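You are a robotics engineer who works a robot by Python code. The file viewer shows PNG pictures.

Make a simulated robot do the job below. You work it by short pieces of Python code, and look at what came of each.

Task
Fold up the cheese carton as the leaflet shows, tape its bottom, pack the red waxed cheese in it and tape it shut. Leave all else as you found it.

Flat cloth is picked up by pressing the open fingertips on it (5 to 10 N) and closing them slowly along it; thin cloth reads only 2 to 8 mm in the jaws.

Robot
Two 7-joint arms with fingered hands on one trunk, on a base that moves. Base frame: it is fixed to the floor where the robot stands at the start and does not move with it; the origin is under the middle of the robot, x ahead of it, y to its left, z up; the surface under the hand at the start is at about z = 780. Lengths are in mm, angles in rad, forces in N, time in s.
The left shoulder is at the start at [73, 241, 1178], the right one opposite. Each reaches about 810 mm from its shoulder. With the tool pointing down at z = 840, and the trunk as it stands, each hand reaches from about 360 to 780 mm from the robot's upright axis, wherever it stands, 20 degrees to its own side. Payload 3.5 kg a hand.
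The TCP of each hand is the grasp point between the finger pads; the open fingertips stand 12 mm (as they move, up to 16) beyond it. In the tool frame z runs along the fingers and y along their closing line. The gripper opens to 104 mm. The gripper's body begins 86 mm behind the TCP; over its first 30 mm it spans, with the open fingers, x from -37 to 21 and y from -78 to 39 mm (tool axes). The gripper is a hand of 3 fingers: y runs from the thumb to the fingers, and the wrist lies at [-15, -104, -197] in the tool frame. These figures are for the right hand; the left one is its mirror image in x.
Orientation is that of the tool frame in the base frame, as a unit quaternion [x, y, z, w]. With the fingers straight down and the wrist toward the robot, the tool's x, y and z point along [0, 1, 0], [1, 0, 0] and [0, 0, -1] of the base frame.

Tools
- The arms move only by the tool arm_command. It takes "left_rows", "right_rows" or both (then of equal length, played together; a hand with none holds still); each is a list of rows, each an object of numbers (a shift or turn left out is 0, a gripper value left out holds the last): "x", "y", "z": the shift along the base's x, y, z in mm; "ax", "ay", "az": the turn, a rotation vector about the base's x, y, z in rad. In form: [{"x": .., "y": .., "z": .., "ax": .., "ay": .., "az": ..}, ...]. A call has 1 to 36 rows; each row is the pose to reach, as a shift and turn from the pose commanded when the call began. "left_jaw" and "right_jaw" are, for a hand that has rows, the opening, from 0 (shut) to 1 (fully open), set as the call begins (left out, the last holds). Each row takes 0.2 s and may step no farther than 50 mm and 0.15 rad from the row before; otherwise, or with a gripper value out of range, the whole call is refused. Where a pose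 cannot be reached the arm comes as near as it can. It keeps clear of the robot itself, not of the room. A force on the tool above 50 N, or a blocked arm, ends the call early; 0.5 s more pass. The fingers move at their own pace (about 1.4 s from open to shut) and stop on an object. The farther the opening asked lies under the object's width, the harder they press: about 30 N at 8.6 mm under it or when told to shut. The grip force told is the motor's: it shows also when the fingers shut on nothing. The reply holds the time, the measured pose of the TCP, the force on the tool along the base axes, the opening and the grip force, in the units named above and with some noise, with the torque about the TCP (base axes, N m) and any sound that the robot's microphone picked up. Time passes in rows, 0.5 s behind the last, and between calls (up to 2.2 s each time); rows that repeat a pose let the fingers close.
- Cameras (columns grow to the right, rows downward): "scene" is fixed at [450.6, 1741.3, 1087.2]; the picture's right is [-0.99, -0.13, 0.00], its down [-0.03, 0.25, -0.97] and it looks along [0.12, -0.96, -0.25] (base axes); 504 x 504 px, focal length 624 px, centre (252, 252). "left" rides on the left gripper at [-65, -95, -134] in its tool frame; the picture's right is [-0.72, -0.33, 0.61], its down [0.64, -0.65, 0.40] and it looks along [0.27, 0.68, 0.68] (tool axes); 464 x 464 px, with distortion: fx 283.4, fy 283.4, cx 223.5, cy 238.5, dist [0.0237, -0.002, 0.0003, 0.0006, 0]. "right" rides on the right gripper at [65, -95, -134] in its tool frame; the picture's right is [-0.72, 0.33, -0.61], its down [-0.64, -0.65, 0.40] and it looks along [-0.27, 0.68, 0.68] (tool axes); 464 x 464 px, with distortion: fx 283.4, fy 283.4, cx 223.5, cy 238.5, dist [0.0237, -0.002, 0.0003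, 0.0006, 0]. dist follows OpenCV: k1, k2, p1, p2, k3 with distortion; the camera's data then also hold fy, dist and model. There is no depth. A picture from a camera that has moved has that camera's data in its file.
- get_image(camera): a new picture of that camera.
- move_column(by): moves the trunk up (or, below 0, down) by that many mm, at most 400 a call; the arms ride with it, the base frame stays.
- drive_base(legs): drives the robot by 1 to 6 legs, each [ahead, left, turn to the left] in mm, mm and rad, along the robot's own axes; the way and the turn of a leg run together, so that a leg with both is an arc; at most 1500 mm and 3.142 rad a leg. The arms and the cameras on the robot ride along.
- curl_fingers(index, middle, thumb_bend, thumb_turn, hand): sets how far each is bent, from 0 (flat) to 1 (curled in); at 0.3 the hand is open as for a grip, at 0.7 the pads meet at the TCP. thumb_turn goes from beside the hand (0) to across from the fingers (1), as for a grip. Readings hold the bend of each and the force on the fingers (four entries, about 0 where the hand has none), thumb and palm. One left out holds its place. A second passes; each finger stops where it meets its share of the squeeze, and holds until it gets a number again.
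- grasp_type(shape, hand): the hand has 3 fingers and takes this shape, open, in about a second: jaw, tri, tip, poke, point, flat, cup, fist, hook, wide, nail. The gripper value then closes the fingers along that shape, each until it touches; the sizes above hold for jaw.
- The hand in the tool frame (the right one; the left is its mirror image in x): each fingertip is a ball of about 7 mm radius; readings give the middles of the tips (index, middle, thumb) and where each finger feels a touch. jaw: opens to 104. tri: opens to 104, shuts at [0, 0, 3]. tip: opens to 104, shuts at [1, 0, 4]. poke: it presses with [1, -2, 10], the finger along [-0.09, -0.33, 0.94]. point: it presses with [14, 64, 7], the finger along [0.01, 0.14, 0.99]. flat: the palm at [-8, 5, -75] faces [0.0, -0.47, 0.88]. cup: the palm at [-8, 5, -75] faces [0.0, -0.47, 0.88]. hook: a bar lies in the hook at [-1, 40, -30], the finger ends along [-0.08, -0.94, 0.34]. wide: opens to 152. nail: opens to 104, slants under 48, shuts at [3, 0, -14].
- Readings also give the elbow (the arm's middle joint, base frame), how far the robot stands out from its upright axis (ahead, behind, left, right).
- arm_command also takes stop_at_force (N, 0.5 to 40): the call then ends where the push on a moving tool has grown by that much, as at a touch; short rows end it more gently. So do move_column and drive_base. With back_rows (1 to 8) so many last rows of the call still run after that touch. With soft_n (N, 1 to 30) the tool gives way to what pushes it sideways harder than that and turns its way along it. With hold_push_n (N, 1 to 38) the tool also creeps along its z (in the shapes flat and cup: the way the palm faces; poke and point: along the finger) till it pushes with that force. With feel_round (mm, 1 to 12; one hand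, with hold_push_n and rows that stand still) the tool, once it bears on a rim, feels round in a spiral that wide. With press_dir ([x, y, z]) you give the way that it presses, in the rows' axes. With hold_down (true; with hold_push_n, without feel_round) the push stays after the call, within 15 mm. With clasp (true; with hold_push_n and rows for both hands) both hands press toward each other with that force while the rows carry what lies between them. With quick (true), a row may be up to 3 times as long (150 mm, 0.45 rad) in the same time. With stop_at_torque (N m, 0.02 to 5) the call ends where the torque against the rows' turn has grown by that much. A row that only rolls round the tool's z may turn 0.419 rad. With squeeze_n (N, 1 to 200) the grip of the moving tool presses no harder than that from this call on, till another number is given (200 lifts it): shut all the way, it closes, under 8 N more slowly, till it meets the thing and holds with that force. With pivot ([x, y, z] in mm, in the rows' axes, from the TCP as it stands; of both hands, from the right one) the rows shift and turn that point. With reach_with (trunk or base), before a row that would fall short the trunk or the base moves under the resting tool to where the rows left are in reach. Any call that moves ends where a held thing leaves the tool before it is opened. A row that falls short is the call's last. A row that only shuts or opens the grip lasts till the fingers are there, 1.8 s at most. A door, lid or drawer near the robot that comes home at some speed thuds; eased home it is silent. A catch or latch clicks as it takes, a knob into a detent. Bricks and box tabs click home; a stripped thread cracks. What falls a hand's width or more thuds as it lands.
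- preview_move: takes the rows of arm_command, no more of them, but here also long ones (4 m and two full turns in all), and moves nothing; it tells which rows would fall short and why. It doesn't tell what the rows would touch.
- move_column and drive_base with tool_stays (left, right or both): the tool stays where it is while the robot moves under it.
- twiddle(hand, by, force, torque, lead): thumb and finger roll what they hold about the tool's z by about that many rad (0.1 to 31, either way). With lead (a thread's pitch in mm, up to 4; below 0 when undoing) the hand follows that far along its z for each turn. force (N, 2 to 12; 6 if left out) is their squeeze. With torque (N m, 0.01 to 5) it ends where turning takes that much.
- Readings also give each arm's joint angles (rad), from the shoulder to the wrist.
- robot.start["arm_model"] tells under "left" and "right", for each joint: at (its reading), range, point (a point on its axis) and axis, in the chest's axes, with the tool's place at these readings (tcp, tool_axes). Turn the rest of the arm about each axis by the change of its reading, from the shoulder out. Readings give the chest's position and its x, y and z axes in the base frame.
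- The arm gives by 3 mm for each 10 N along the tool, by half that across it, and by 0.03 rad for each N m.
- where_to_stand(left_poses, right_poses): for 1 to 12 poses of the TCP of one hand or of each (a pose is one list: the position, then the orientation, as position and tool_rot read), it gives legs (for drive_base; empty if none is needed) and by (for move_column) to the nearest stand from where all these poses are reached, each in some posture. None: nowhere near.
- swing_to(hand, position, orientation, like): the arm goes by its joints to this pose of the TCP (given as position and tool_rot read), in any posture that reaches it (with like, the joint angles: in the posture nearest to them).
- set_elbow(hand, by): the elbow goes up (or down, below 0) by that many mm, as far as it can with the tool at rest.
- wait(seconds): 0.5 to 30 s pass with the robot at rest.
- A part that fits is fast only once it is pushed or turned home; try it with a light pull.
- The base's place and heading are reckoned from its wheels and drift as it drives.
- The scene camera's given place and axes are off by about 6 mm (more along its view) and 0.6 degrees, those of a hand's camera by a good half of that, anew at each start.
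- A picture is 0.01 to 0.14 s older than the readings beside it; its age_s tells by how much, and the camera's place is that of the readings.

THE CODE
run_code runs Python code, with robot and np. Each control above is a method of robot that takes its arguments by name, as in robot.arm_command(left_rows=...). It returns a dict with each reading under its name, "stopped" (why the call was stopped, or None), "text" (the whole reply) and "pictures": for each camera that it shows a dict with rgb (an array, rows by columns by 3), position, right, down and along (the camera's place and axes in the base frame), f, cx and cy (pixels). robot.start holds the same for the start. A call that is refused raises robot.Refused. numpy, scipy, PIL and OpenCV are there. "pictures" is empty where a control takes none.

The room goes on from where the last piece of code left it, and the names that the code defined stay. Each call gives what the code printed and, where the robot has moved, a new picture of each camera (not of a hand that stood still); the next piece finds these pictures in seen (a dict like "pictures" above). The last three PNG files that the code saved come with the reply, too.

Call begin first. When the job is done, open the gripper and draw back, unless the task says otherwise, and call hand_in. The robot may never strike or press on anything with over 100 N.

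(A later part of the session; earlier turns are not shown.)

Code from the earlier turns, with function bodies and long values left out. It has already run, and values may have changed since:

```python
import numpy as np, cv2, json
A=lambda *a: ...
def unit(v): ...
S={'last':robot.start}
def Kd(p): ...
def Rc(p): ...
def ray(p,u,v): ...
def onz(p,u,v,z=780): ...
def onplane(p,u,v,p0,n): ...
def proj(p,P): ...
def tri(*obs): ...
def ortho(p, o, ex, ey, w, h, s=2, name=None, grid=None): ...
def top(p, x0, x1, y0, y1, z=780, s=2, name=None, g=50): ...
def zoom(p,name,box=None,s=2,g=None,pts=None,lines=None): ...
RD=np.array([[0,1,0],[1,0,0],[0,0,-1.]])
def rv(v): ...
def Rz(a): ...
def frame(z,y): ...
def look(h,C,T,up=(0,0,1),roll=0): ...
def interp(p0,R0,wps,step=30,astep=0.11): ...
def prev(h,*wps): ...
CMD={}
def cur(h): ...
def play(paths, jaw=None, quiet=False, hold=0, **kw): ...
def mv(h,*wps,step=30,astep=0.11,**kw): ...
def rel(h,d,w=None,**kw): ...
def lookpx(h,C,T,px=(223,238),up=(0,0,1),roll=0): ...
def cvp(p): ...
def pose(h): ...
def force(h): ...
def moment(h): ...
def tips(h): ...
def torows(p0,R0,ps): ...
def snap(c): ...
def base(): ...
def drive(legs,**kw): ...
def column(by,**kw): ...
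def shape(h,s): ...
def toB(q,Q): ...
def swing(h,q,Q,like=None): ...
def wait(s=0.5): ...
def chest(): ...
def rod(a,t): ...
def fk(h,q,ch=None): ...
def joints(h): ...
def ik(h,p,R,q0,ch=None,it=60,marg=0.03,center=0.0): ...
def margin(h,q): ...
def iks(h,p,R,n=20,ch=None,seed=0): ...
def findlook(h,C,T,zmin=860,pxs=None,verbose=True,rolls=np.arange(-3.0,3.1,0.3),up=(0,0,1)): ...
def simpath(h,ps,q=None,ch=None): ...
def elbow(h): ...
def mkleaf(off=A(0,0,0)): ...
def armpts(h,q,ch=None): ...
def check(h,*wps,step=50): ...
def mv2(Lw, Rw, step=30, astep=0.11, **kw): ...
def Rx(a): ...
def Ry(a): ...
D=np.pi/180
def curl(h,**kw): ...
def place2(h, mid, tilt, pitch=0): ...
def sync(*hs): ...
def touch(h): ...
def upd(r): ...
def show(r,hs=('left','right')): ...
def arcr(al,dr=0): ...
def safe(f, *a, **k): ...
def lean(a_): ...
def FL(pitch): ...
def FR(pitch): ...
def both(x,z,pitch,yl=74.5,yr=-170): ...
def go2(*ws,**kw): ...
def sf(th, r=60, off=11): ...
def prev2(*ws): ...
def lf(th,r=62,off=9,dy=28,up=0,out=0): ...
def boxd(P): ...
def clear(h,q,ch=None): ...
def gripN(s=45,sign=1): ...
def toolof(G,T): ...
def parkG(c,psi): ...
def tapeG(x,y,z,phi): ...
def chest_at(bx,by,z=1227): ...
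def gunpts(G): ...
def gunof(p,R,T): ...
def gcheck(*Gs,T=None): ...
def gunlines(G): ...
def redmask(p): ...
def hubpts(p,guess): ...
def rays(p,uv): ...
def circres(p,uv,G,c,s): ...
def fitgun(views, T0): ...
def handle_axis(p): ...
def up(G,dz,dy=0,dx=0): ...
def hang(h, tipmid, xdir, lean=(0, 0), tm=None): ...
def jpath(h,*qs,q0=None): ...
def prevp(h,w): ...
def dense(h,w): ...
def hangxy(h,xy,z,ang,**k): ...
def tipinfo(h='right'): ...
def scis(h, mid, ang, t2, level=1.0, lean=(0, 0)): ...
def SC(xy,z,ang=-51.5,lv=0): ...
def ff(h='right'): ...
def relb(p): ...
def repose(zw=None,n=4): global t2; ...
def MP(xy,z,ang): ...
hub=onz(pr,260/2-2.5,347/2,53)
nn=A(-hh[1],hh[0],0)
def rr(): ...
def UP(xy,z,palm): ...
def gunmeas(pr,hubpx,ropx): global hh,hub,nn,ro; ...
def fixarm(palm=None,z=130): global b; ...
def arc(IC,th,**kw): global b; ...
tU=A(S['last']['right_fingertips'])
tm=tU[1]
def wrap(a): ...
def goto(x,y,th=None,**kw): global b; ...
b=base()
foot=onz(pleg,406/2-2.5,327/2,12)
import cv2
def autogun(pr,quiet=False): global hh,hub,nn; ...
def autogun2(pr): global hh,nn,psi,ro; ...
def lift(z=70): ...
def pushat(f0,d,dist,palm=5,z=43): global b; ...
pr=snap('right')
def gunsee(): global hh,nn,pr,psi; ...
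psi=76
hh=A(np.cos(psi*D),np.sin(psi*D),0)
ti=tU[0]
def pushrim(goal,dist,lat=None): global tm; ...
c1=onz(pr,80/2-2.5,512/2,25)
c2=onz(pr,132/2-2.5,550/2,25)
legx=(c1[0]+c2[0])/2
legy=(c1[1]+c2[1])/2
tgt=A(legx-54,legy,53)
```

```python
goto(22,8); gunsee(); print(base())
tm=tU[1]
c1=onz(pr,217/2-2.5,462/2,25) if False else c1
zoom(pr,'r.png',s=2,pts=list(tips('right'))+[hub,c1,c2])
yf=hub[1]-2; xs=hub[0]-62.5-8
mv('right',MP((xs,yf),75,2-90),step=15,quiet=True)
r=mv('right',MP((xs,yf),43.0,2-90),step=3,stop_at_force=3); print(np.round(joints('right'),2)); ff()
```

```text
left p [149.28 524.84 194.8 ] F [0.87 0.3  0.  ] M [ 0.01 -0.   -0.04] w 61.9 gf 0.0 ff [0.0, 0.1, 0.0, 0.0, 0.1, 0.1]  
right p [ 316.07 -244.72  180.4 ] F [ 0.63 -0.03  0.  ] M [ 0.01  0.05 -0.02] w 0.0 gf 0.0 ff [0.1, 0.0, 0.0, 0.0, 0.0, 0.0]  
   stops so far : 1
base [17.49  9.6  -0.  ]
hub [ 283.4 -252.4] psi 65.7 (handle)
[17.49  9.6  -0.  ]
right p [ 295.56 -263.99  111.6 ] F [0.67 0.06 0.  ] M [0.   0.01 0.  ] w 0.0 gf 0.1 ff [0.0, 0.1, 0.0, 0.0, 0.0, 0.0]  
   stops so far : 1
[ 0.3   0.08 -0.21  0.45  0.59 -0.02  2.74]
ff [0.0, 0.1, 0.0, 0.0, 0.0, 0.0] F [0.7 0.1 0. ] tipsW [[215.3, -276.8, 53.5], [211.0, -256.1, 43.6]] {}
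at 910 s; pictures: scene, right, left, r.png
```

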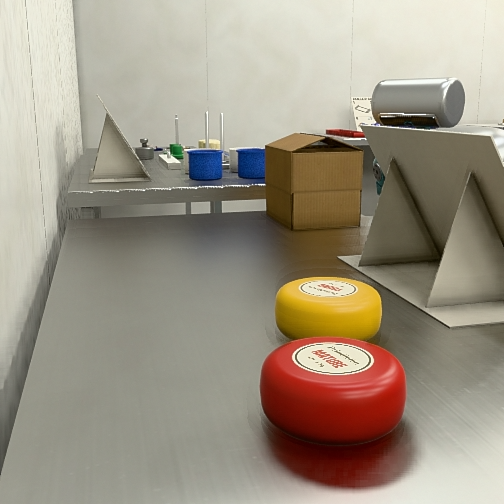

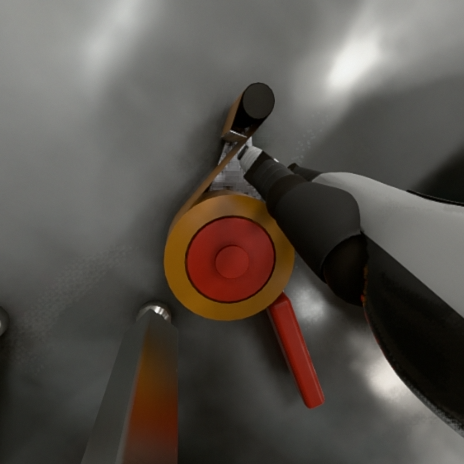

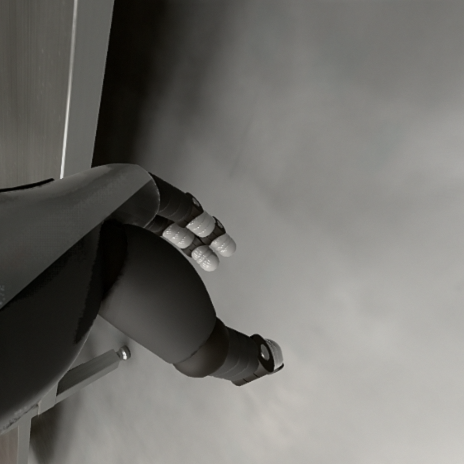

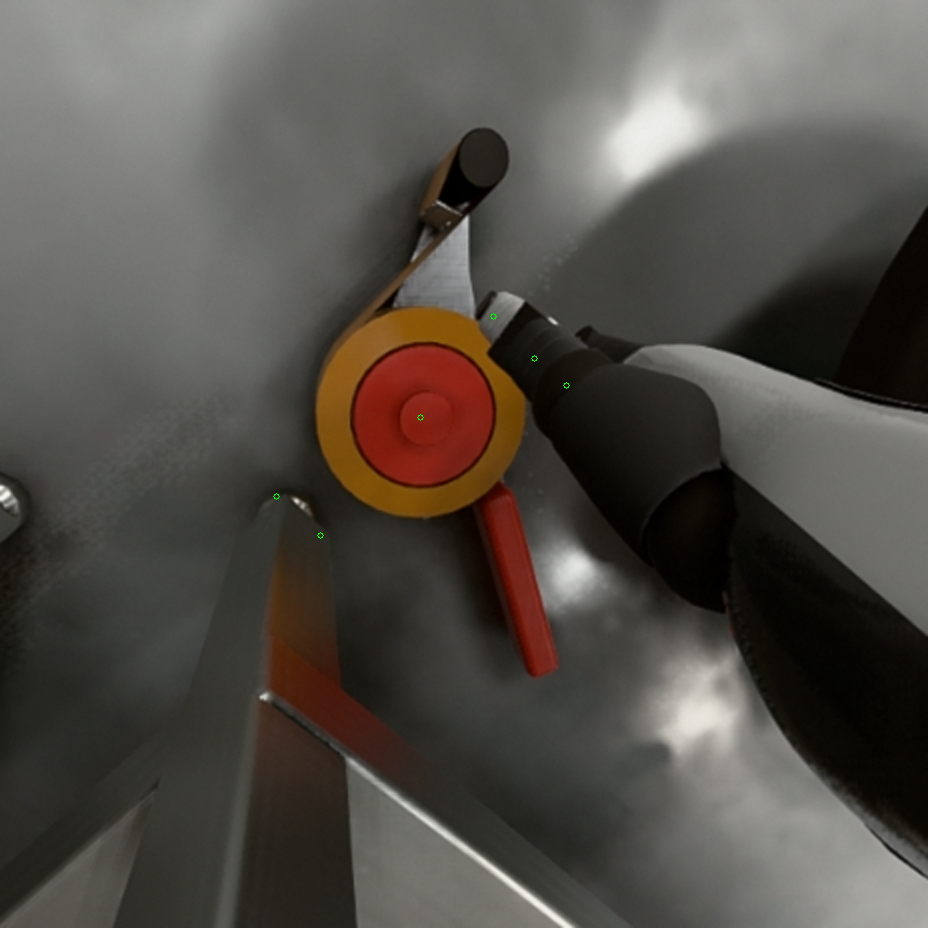

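```python
def pivpath(X0,y,d0,als=np.arange(0,91,5),s0=38.5):
    out=[]
    for a in als:
        al=a*D; Bx=X0-49*np.sin(al); u=A(-np.cos(al),np.sin(al)); t=A(np.sin(al),np.cos(al)); s=s0-7*al
        P=A(Bx,4*max(0,1-a/7))+u*116+t*s; I=A(Bx,49*np.cos(al)); nrm=unit(A(*(I-P),0))[:2]
        P=P+A(d0*max(nrm[0],0),0)
        out.append(MP((P[0],y),P[1],2+a*0.1-90))
    return out
pp=pivpath(371,-251,8)
r=prev('right',*pp); print(r['text'][:300])
x=211
while x<275:
    x+=8 if x<243 else 3
    r=mv('right',MP((x,-254+3*min(1,(x-211)/40)),42.5,2-90),step=4,quiet=True,stop_at_force=12)
    L=S['last']; print(x,L['right_finger forces'][:2],np.round(force('right'),1),np.round(tips('right')[:2],1).tolist(),np.round(joints('right')[3],2))
    if r['stopped'] or sum(L['right_finger forces'][:2])>4.5: break
print(touch('right'))
pr=snap('right'); zoom(pr,'r.png',s=2,pts=list(tips('right'))+[hub,c1,c2])
```

```text
every row is in reach
right fingertips at the last pose, as now bent (base frame): [[432.0, -124.0, 126.0], [419.0, -108.0, 115.0], [455.0, -145.0, 169.0]]
219 [0.0, 0.0] [ 0.4  0.5 -0.2] [[222.2, -275.1, 52.1], [217.9, -254.4, 42.2]] 0.43
227 [0.1, 0.8] [-1.  -1.1 -0.7] [[228.4, -276.7, 52.1], [226.2, -254.0, 42.0]] 0.42
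235 [0.2, 1.1] [-1.7  0.3 -0.1] [[237.7, -275.3, 51.7], [235.4, -252.6, 41.6]] 0.42
243 [0.1, 1.1] [-1.7  0.3  0.1] [[244.1, -275.2, 52.0], [241.8, -252.6, 41.8]] 0.41
246 [0.0, 1.2] [-1.7 -1.  -0.2] [[248.0, -274.2, 51.5], [244.8, -252.3, 41.3]] 0.39
249 [0.1, 0.9] [-1.5 -0.4  0.1] [[252.0, -275.0, 52.7], [253.3, -252.6, 41.7]] 0.39
252 [0.0, 0.1] [ 0.2  0.1 -0.1] [[252.8, -274.5, 54.1], [250.1, -252.2, 44.3]] 0.4
255 [0.0, 0.8] [-0.5 -0.5  0. ] [[256.6, -275.0, 52.0], [253.6, -253.4, 42.0]] 0.38
258 [0.7, 1.4] [-2.2 -0.4  0. ] [[258.7, -274.2, 53.0], [254.1, -252.0, 43.2]] 0.36
261 [1.1, 3.0] [-4.4 -0.6  0.2] [[259.4, -274.9, 52.8], [253.6, -251.9, 42.8]] 0.34
  note right: off by [-5.74 -0.64 -2.59] mm, 0.026 rad
264 [2.0, 4.8] [-6.4 -0.5  1.5] [[260.4, -274.9, 52.1], [255.0, -251.9, 41.7]] 0.31
[array([ 264.24, -271.76,   53.13]), array([ 259.9 , -251.14,   41.13]), None]
at 920 s; pictures: scene, right, r.png
```

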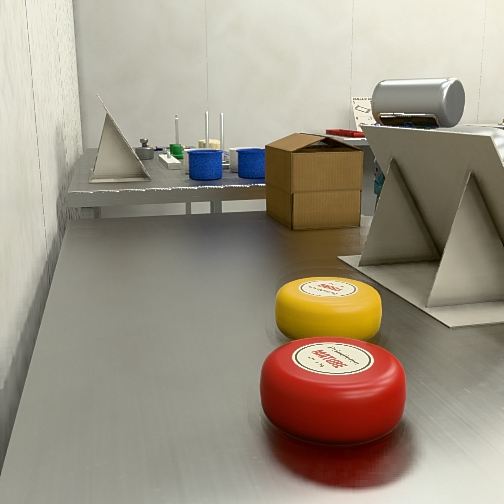

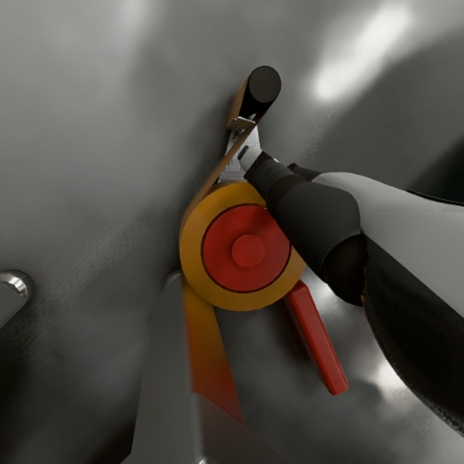

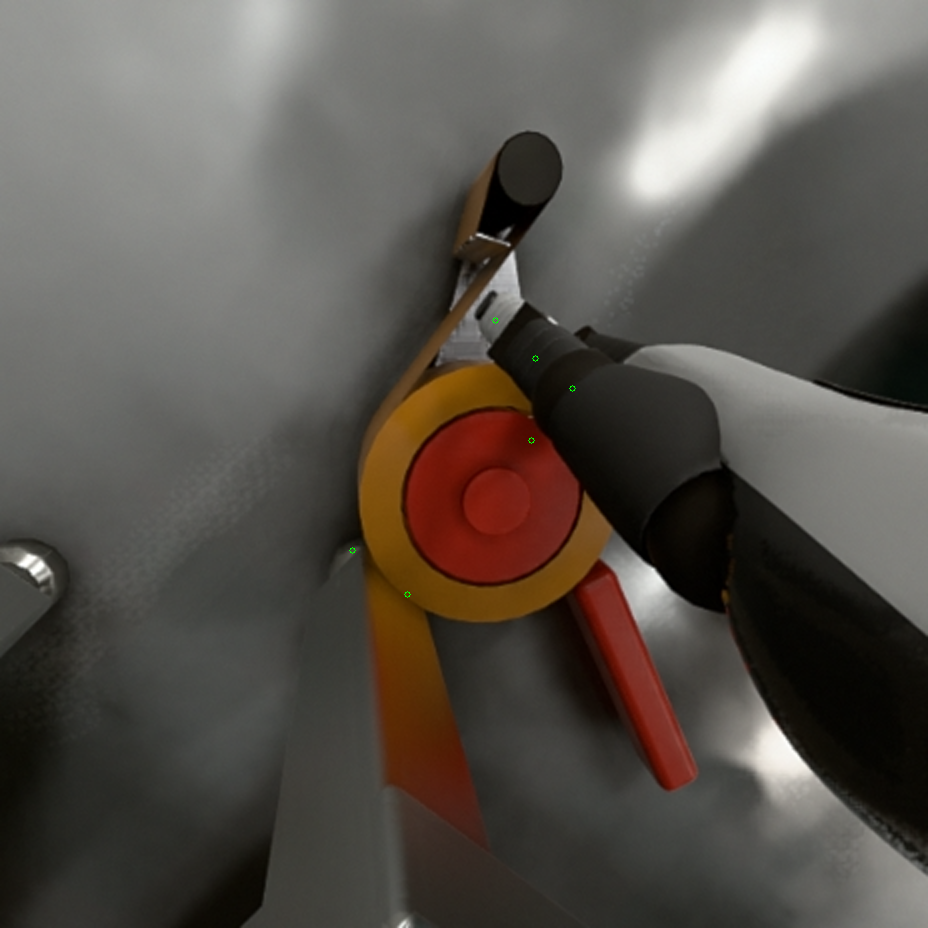

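```python
def pivpath(X0,y,d0,als,s0=38.5):
    out=[]
    for a in als:
        al=a*D; ln=0.33*al; Bx=X0-49*np.sin(al); u=A(-np.cos(al),np.sin(al)); t=A(np.sin(al),np.cos(al)); s=s0-6*(al+ln)
        P=A(Bx,4*max(0,1-a/7))+u*116+t*s; I=A(Bx,49*np.cos(al)); nrm=unit(A(*(I-P),0))[:2]
        P=P+A(d0*max(nrm[0],0),0)+A(0,-2.0*np.sin(al))
        out.append(hangxy('right',(P[0],y),P[1],(2+a*0.1-90)*D,tm=tm,lean=(np.tan(ln),0)))
    return out
pp=pivpath(370.5,-251,14,[0,0,3,7,12,17,22,27,32,37,42,47,52,57,62,66,70,74,78])
print([np.round(w[0]+w[1]@tm).tolist() for w in pp[::3]])
r=prev('right',*pp); print(r['text'][:200])
if 'every row' in r['text']:
    r=play({'right':pp}); ff(); print(touch('right'),np.round(joints('right'),2))
pr=snap('right'); zoom(pr,'r.png',s=2,pts=list(tips('right')))
```

```text
[[268.0, -251.0, 42.0], [268.0, -251.0, 51.0], [271.0, -251.0, 76.0], [279.0, -251.0, 95.0], [292.0, -251.0, 109.0], [308.0, -251.0, 116.0], [325.0, -251.0, 117.0]]
every row is in reach
right fingertips at the last pose, as now bent (base frame): [[410.0, -133.0, 131.0], [401.0, -113.0, 118.0], [412.0, -161.0, 175.0]]
right p [ 372.55 -250.98  216.8 ] F [ 0.08 -0.89  7.2 ] M [-0.1   0.37  0.03] w 96.1 gf 0.0 ff [0.0, 7.4, 0.1, 0.0, 0.0, 0.1] touch [None, array([ 327.78, -248.89,  112.38]), None]
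   stops so far : 1
ff [0.0, 7.4, 0.1, 0.0, 0.0, 0.1] F [ 0.1 -0.9  7.2] tipsW [[327.8, -273.7, 130.9], [330.6, -251.7, 120.5]] {'right_touch': [None, [-14.3, 111.6, -15.9], None]}
[None, array([ 327.78, -248.89,  112.38]), None] [ 0.    0.16 -0.21  1.06  0.62  0.13  2.59]
at 925 s; pictures: scene, right, r.png
```

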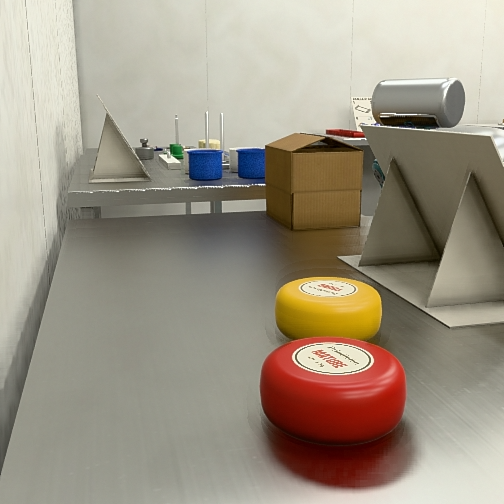

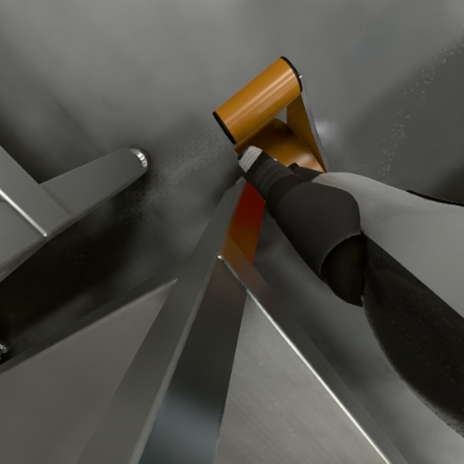

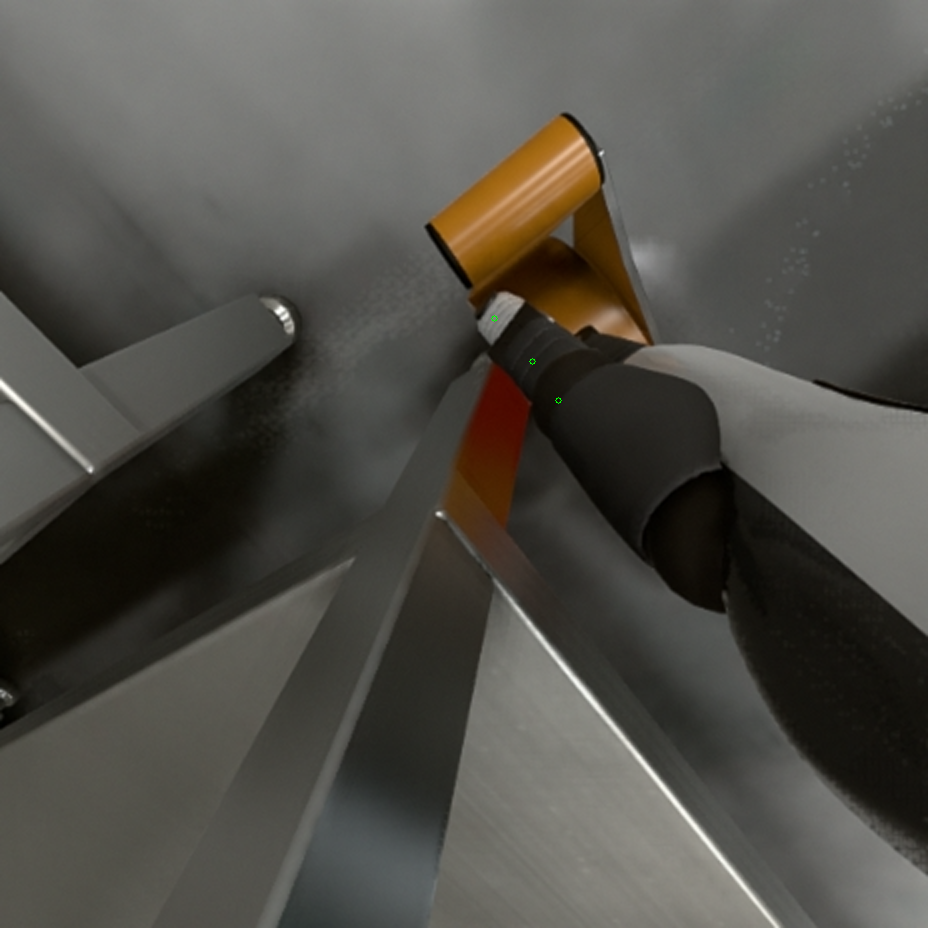

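```python
p,R=cur('right')
mv('right',(p+A(5,0,1),R),(p+A(9,0,2.5),R),step=1.5,hold=1,quiet=True); ff(); print(touch('right'))
mv('right',(p+A(10,0,12),R),step=1.5,hold=2,quiet=True); ff()
mv('right',(p+A(-10,0,70),R),(p+A(-50,-10,100),R),step=12); print(np.round(joints('right'),2))
pA=snap('right'); zoom(pA,'r.png',s=2,pts=list(tips('right')))
```

```text
ff [0.0, 7.5, 0.0, 0.0, 0.1, 0.1] F [-2.8  0.3  6.7] tipsW [[335.0, -272.8, 133.0], [330.5, -251.6, 120.3]] {'right_touch': [None, [-15.0, 116.5, -22.1], None]}
[None, array([ 327.36, -248.53,  111.4 ]), None]
ff [0.0, 0.0, 0.0, 0.1, 0.0, 0.0] F [-0.3  0.2 -0.5] tipsW [[337.7, -271.9, 142.0], [336.4, -250.3, 129.1]] {}
right p [ 322.97 -259.22  315.9 ] F [-0.49 -0.99 -0.7 ] M [-0.01  0.04 -0.02] w 96.1 gf 0.1 ff [0.1, 0.1, 0.0, 0.0, 0.1, 0.1]  
   stops so far : 1
[-0.41  0.09  0.    1.66  0.6  -0.1   2.48]
at 931 s; pictures: scene, right, r.png
```

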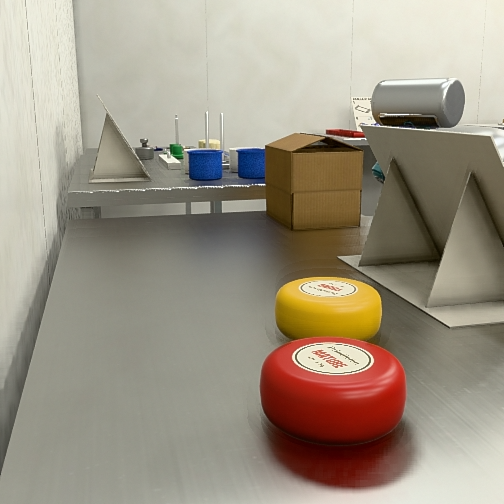

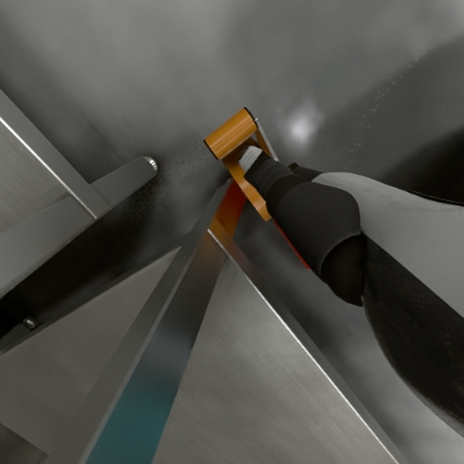

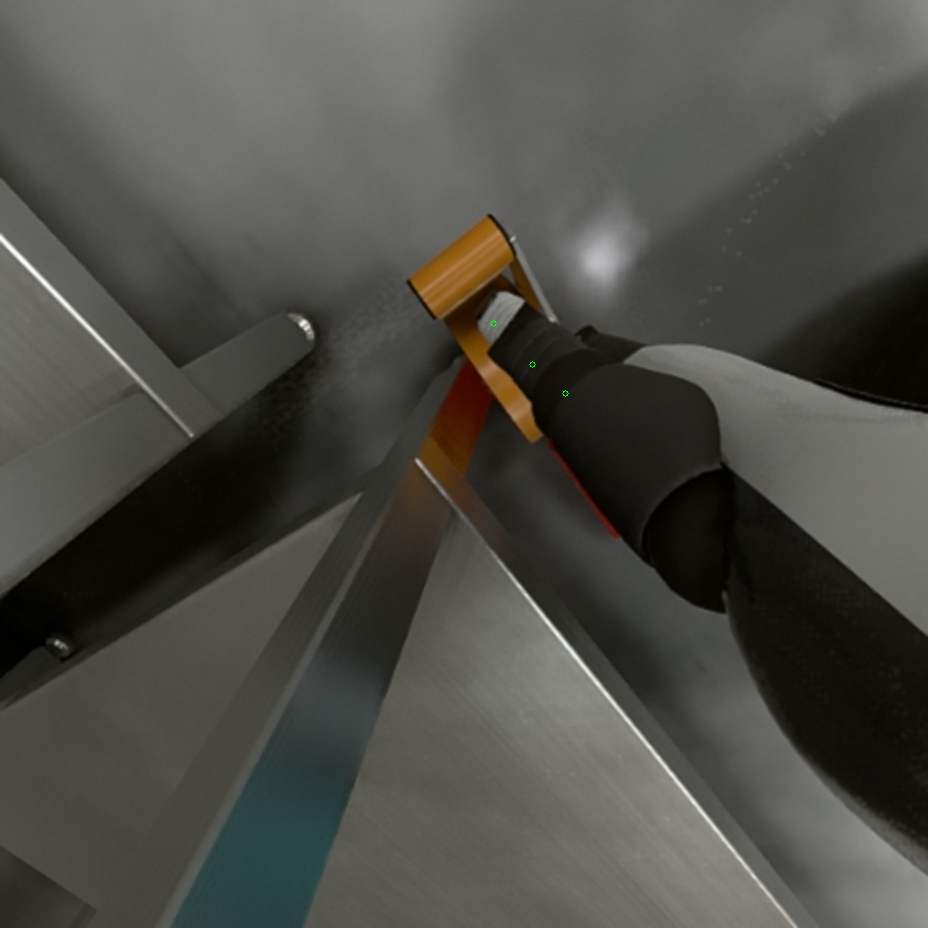

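```python
goto(-150,-30); print(np.round(pose('right')[0]))
shape('right','jaw'); rel('right',[0,0,1],jaw=0.35,hold=8,quiet=True,squeeze_n=200); tipinfo()
tip0=A(S['last']['right_fingertips'])
ways=[]
for az in (45,90,135):
    ways.append(hang('right',[b[0]+310,b[1]-330,270],[np.cos((az-90)*D),np.sin((az-90)*D),0],tm=A(0,0,0)))
ways.append((A(b[0]+340,b[1]-300,260),RD))
prevp('right',ways)
mv('right',*ways); print(np.round(joints('right'),2))
```

```text
left p [-13.87 486.09 193.5 ] F [-0.42 -0.8   0.  ] M [ 0.01 -0.02  0.  ] w 61.9 gf 0.0 ff [0.0, 0.1, 0.0, 0.1, 0.0, 0.1]  
right p [ 158.61 -298.89  316.  ] F [-0.21 -1.1   0.  ] M [-0.01  0.01  0.01] w 96.1 gf 0.0 ff [0.1, 0.0, 0.0, 0.1, 0.0, 0.0]  
   stops so far : 1
base [-145.84  -29.62   -0.01]
[ 159. -299.  316.]
right p [ 158.09 -299.12  316.  ] F [ 0.39 -0.37  0.3 ] M [ 0.    0.   -0.02] w 97.1 gf 0.1 ff [0.1, 0.0, 0.1, 0.0, 0.0, 0.0]  
   stops so far : 1
[[5.7, 63.1, 0.5], [-10.9, 66.6, 2.8], [8.1, -51.6, 3.2]]
bend [0.57, 0.56, 0.55, 1.0] tips [[6.0, 24.9, 3.8], [-10.4, 25.0, 3.8], [-0.7, -25.7, 3.1]] r [240.1 239.2 215.8] sep 16.4
   every row is in reach
right p [ 194.12 -328.1   259.3 ] F [-1.45  0.14 -0.3 ] M [-0.01 -0.03 -0.01] w 36.7 gf 0.1 ff [0.1, 0.0, 0.1, 0.0, 0.0, 0.1]  
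   stops so far : 1
[-0.03  0.66 -0.54  1.59 -0.71 -0.43  1.44]
at 944 s; pictures: scene, right, left
```

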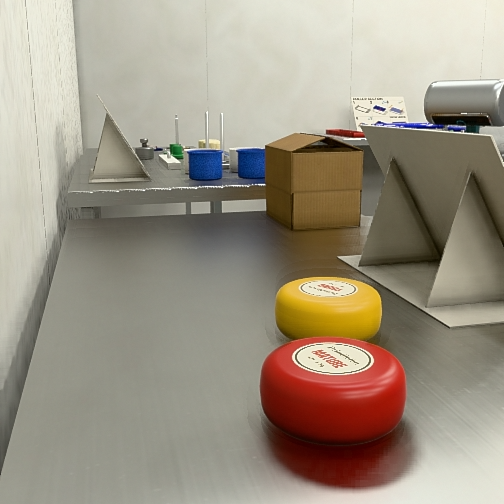

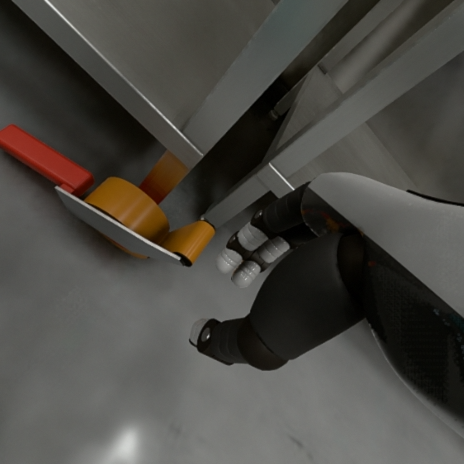

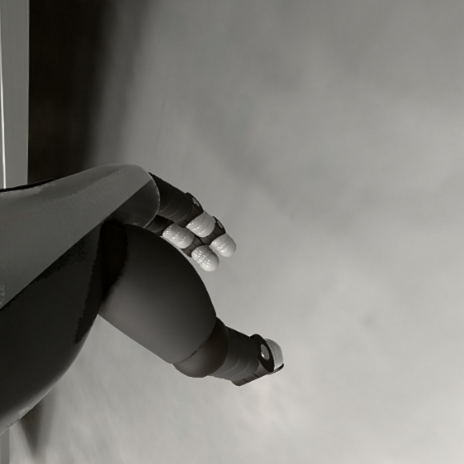

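```python
pB=snap('right'); zoom(pB,'rB.png',box=(30,140,270,300),s=4)
goto(-5,-20); print(np.round(pose('right')[0]))
mv('right',(A(318,-300,215),RD),step=15); print(np.round(joints('right'),2))
pC=snap('right'); zoom(pC,'rC.png',s=2,pts=list(tips('right')))
```

```text
left p [124.54 496.38 194.3 ] F [ 0.35  0.08 -0.7 ] M [-0.03  0.01  0.02] w 61.9 gf 0.0 ff [0.1, 0.0, 0.0, 0.1, 0.0, 0.0]  
right p [ 332.69 -317.65  258.7 ] F [0.16 0.69 0.7 ] M [0.02 0.01 0.03] w 36.7 gf 0.0 ff [0.0, 0.1, 0.0, 0.0, 0.0, 0.1]  
   stops so far : 1
base [ -9.54 -15.38  -0.01]
[ 333. -318.  259.]
right p [ 317.35 -302.22  214.6 ] F [-0.91  0.14  0.5 ] M [-0.01  0.02 -0.01] w 36.7 gf 0.1 ff [0.0, 0.0, 0.1, 0.0, 0.1, 0.0]  
   stops so far : 1
[-0.02  0.45 -0.44  1.36 -0.96 -0.29  1.51]
at 947 s; pictures: scene, right, left, rB.png, rC.png
```

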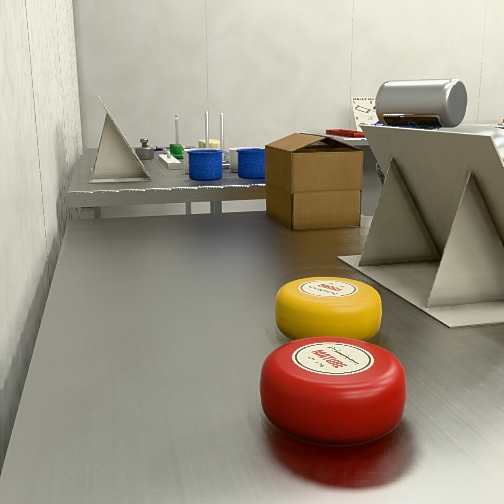

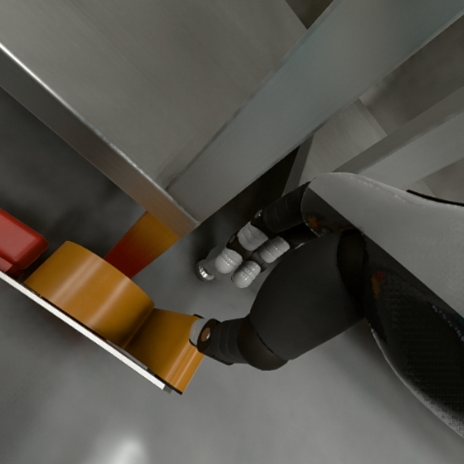

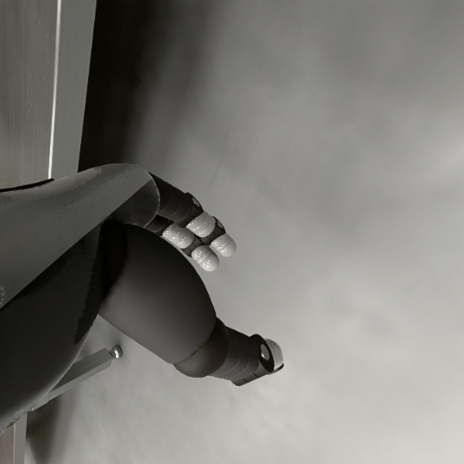

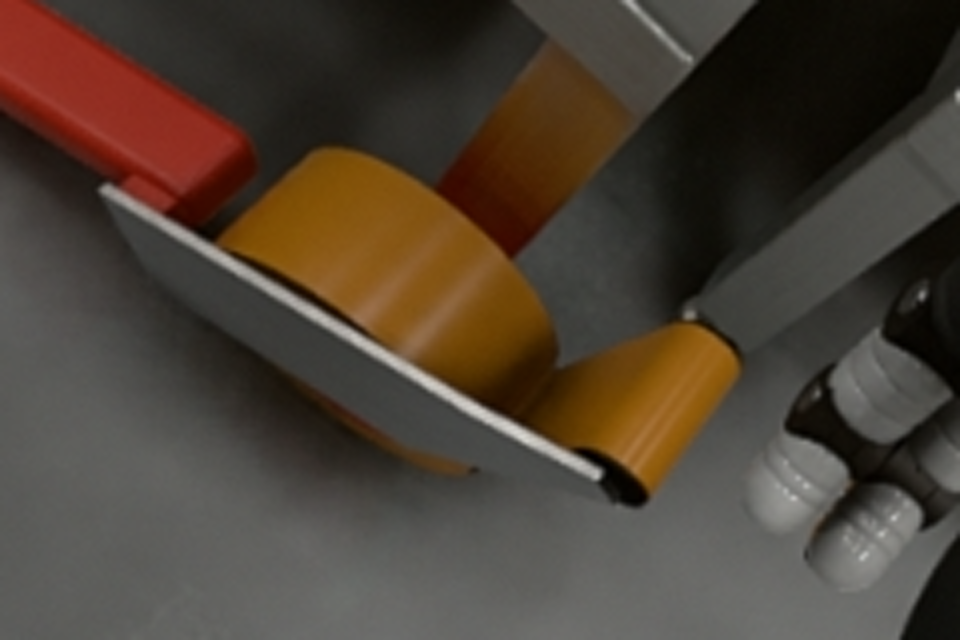

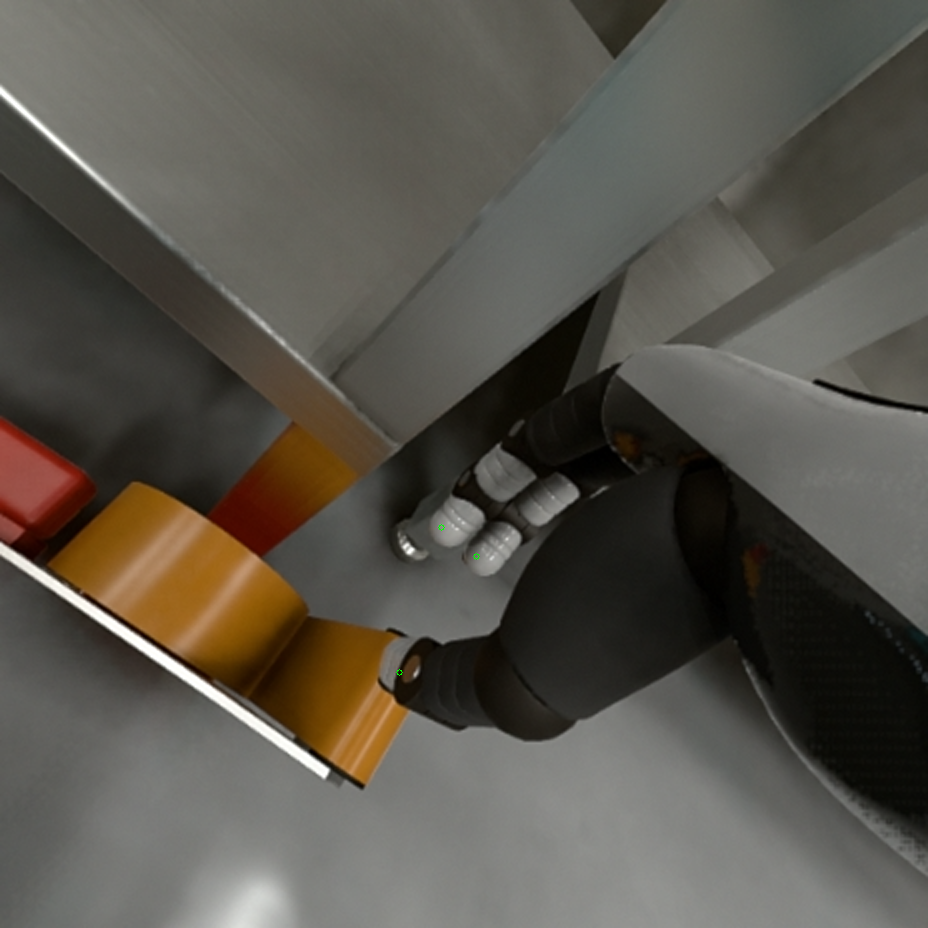

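```python
def ray(p,u,v):
    d=onz(p,u,v,p['position'][2]-100)-p['position']
    return A(p['position']),unit(d)
def tri2(*obs):
    M=np.zeros((3,3)); c=np.zeros(3)
    for o,d in obs: Q=np.eye(3)-np.outer(d,d); M+=Q; c+=Q@o
    P=np.linalg.solve(M,c); return P,[round(float(np.linalg.norm(np.cross(P-o,d))),1) for o,d in obs]
E,res=tri2(ray(pB,180.5-2.5,258-1),ray(pC,164-2.5,387.5-1)); print(E,res)
oC,d1=ray(pC,164-2.5,387.5-1); _,d2=ray(pC,0-2.5,274-1); nC=np.cross(d1,d2)
oB,d3=ray(pB,55.75-2.5,187-1); t=np.dot(oC-oB,nC)/np.dot(d3,nC); E2=oB+t*d3; print(E2,np.linalg.norm(E2-E))
print(pC['position'],pB['position'])
sc,res=tri2(ray(pB,690/4+30-2.5,62/4+140-1),ray(pC,397/2-2.5,446/2-1)); print('shelf corner',sc,res)
```

```text
Traceback (most recent call last):
  File "code2", line 21, in onz
    o,d=ray(p,u,v); return o+d*(z-o[2])/d[2]
        ~~~^^^^^^^
  File "code169", line 2, in ray
    d=onz(p,u,v,p['position'][2]-100)-p['position']
      ~~~^^^^^^^^^^^^^^^^^^^^^^^^^^^^
  File "code2", line 21, in onz
    o,d=ray(p,u,v); return o+d*(z-o[2])/d[2]
        ~~~^^^^^^^
  File "code169", line 2, in ray
    d=onz(p,u,v,p['position'][2]-100)-p['position']
      ~~~^^^^^^^^^^^^^^^^^^^^^^^^^^^^
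RecursionError: maximum recursion depth exceeded
at 947 s; pictures: none, as the robot has not moved
```

```python
def ray(p,u,v):
    K,d=Kd(p); x=cv2.undistortPoints(np.array([[[u,v]]],float),K,d)[0,0]
    return A(p['position']), unit(Rc(p)@A(x[0],x[1],1))
E,res=tri((pB,180.5-2.5,258-1),(pC,164-2.5,387.5-1)); print(E,res)
oC,d1=ray(pC,164-2.5,387.5-1); _,d2=ray(pC,0-2.5,274-1); nC=np.cross(d1,d2)
E2=onplane(pB,55.75-2.5,187-1,oC,nC); print(E2,np.linalg.norm(E2-E))
print(pC['position'],pB['position'])
sc,res=tri((pB,690/4+30-2.5,62/4+140-1),(pC,397/2-2.5,446/2-1)); print('shelf corner',sc,res)
```

```text
[ 276.42 -321.19  151.22] [0.3, 0.3]
[ 306.4  -166.38   62.82] 180.77688081614295
[ 223.48 -236.08  348.1 ] [  96.83 -262.98  393.9 ]
shelf corner [ 360.47 -267.82  206.35] [0.1, 0.1]
at 947 s; pictures: none, as the robot has not moved
```

```python
goto(-38,-22,tool_stays='right'); print(base()); CMD.clear()
PT=A(286,-286,121)
for pitch in (0,5,10):
    Rp=Ry(pitch*D)@RD
    r=prev('right',*interp(*cur('right'),[(PT+A(0,0,60),Rp),(PT,Rp)],12,0.3)); print(pitch,np.round(Rp[:,2],2),r['text'].split('\n')[0][:250])
```

```text
left p [ 91.93 495.05 194.4 ] F [-0.    0.54  0.9 ] M [ 0.    0.01 -0.01] w 61.9 gf 0.1 ff [0.0, 0.1, 0.1, 0.0, 0.0, 0.0]  
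right p [ 317.9  -300.83  214.5 ] F [-0.24 -0.34  0.1 ] M [-0.02 -0.01  0.01] w 36.7 gf 0.1 ff [0.1, 0.0, 0.0, 0.0, 0.0, 0.1]  
   stops so far : 1
base [-41.15 -17.97  -0.01]
[-41.15 -17.97  -0.01]
0 [ 0.  0. -1.] every row is in reach
5 [-0.09  0.   -1.  ] every row is in reach
10 [-0.17  0.   -0.98] every row is in reach
at 949 s; pictures: scene, left
```

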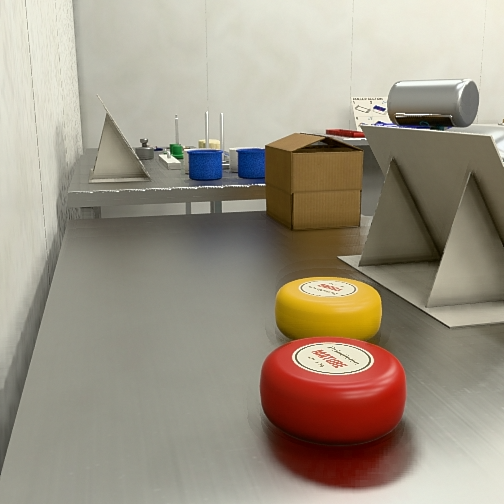

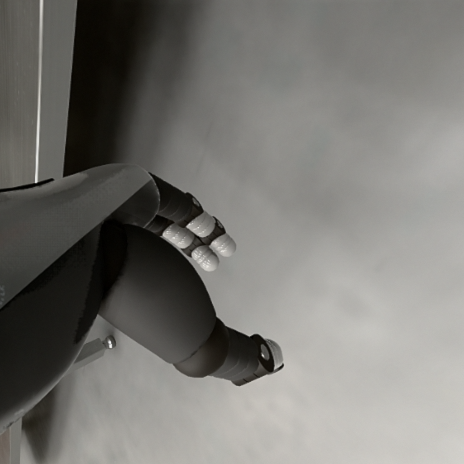

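```python
mv('right',(PT+A(-3,0,50),RD),step=12,jaw=0.3,hold=2); print(np.round(joints('right'),2)); print(np.round(tips('right'),1))
pD=snap('right'); zoom(pD,'r.png',box=(60,180,320,440),s=4,pts=list(tips('right'))+[E,E2,PT,E+(E2-E)*0.2])
```

```text
right p [ 281.11 -287.01  168.9 ] F [-0.42 -0.11 -0.29] M [ 0.01 -0.05 -0.02] w 28.8 gf 0.1 ff [0.0, 0.1, 0.1, 0.0, 0.0, 0.1]  
   stops so far : 1
[ 0.08  0.26 -0.32  1.05 -1.73 -0.16  2.1 ]
[[ 303.3 -281.3  165.2]
 [ 303.3 -298.2  164.9]
 [ 257.5 -287.2  166.4]]
at 950 s; pictures: scene, right, r.png
```

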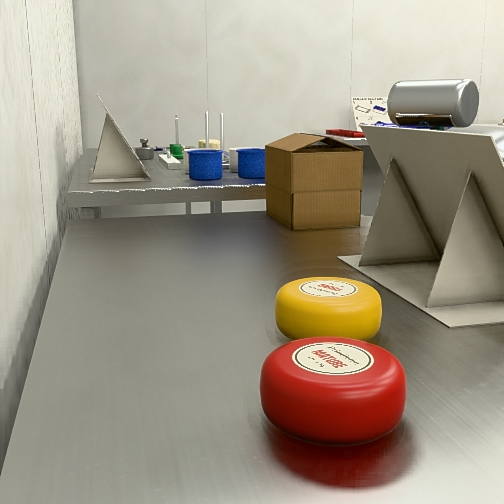

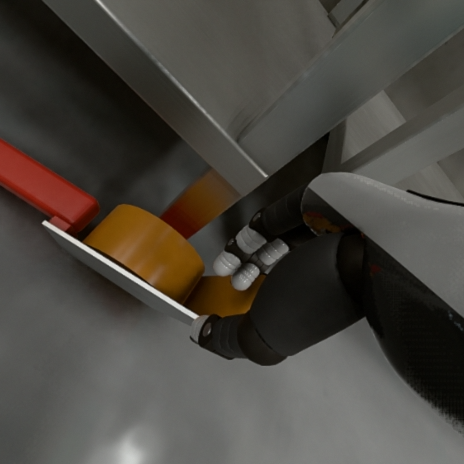

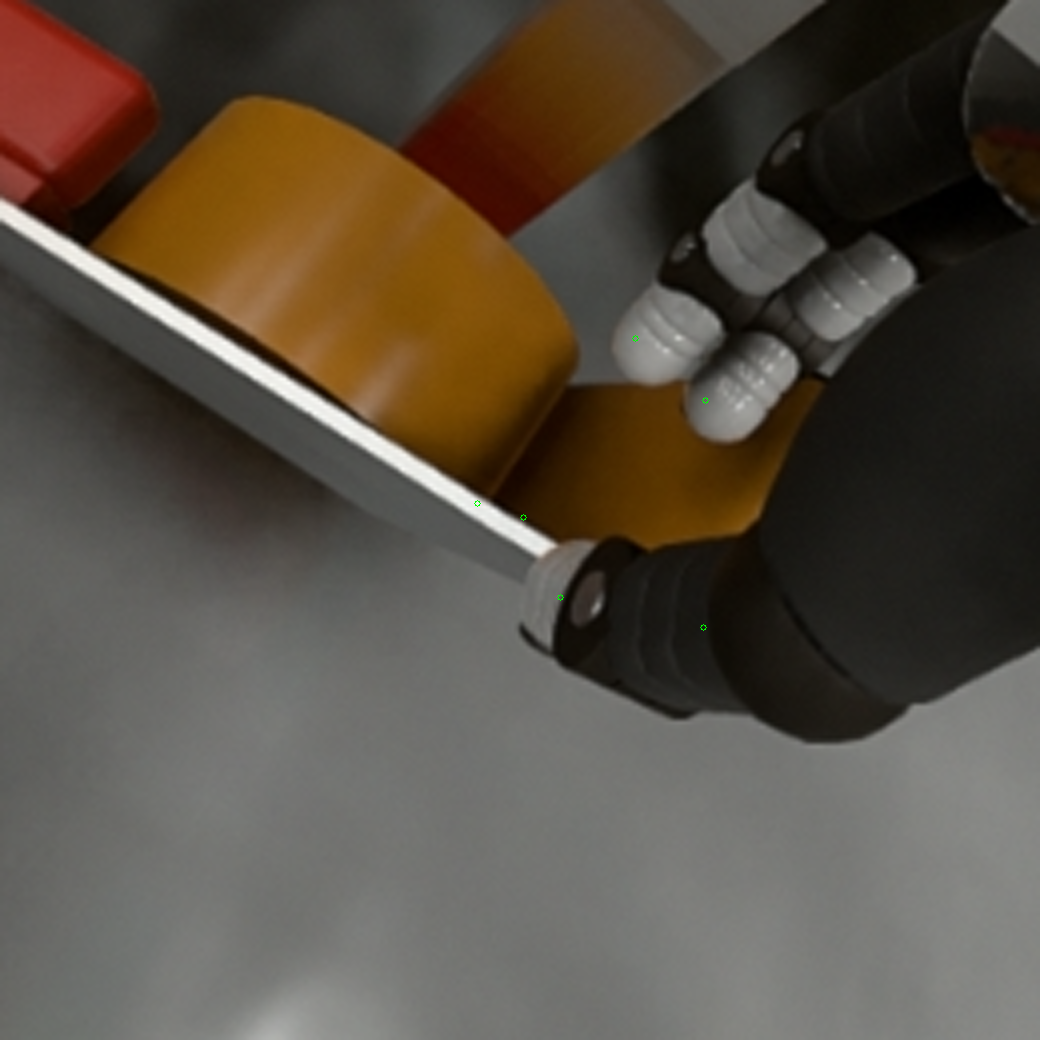

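```python
r=mv('right',(PT+A(-3,0,25),RD),(PT+A(-1,0,1),RD),step=4,stop_at_force=3); print(np.round(joints('right'),2)); ff(); print(np.round(tips('right'),1))
pD=snap('right'); zoom(pD,'r.png',box=(60,180,320,440),s=4,pts=list(tips('right')))
```

```text
right p [ 283.58 -288.08  120.8 ] F [ 0.72 -0.07  0.4 ] M [ 0.   -0.02 -0.02] w 28.8 gf 0.2 ff [0.0, 0.1, 0.0, 0.1, 0.0, 0.0]  
   stops so far : 1
[ 0.42  0.23 -0.88  0.43 -2.04 -0.46  2.91]
ff [0.0, 0.1, 0.0, 0.1, 0.0, 0.0] F [ 0.7 -0.1  0.4] tipsW [[305.8, -282.3, 117.2], [305.8, -299.2, 116.9]] {}
[[ 305.8 -282.3  117.2]
 [ 305.8 -299.2  116.9]
 [ 260.  -288.3  118.2]]
at 953 s; pictures: scene, right, r.png
```

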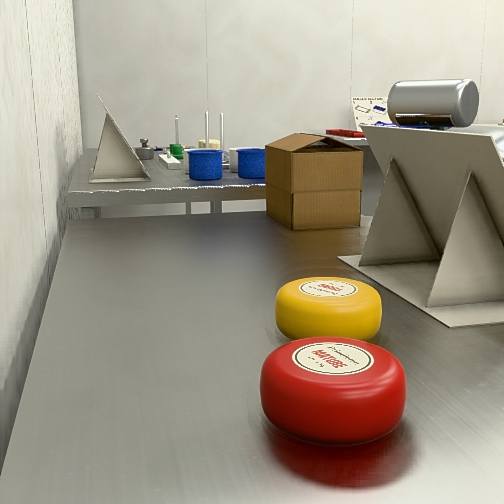

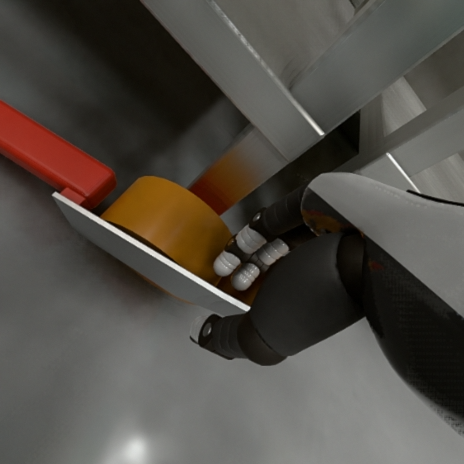

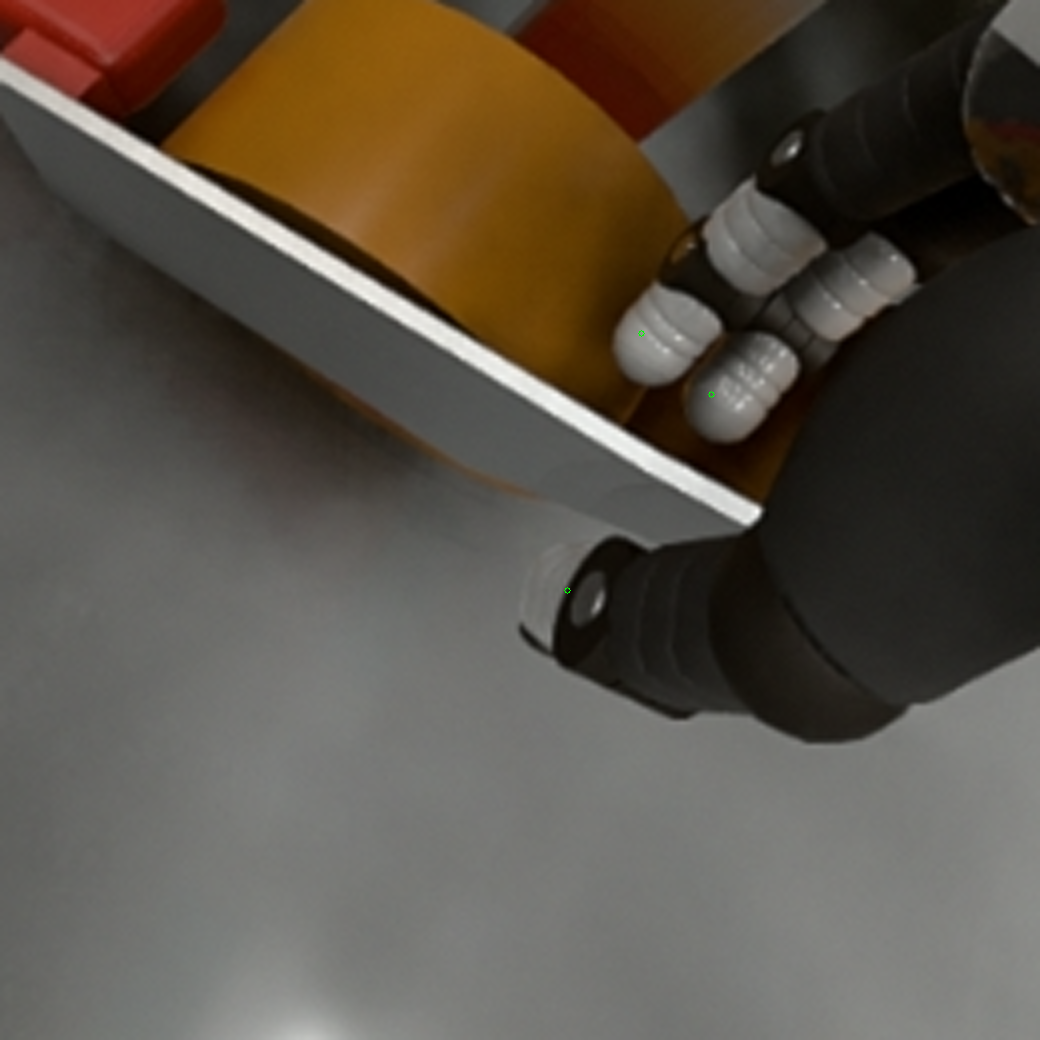

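```python
r=mv('right',(PT+A(1,0,1),RD),jaw=0.0,hold=8); ff(); tipinfo(); print(touch('right'))
pD=snap('right'); zoom(pD,'r.png',box=(60,180,320,440),s=4,pts=list(tips('right')))
```

```text
right p [ 286.74 -287.7   120.  ] F [ 0.48 -0.03  0.1 ] M [ 0.04 -0.19 -0.05] w 0.0 gf 29.8 ff [20.9, 8.6, 0.0, 0.0, 28.2, 0.1] touch [array([ 287.59, -281.8 ,  115.31]), array([ 287.74, -294.7 ,  112.1 ]), array([ 282.24, -286.58,  120.38])]
   stops so far : 1
ff [20.9, 8.6, 0.0, 0.0, 28.2, 0.1] F [2.2 0.6 1.4] tipsW [[290.2, -281.6, 115.9], [292.3, -296.3, 116.3]] {'right_touch': [[5.9, 0.8, 4.7], [-7.0, 1.0, 7.9], [1.1, -4.5, -0.4]]}
bend [0.7, 0.71, 0.69, 1.0] tips [[6.1, 3.4, 4.1], [-8.6, 5.6, 3.7], [0.8, -9.2, 3.1]] r [229.5 229.3 222.5] sep 14.9
[array([ 287.59, -281.8 ,  115.31]), array([ 287.74, -294.7 ,  112.1 ]), array([ 282.24, -286.58,  120.38])]
at 955 s; pictures: scene, right, r.png
```

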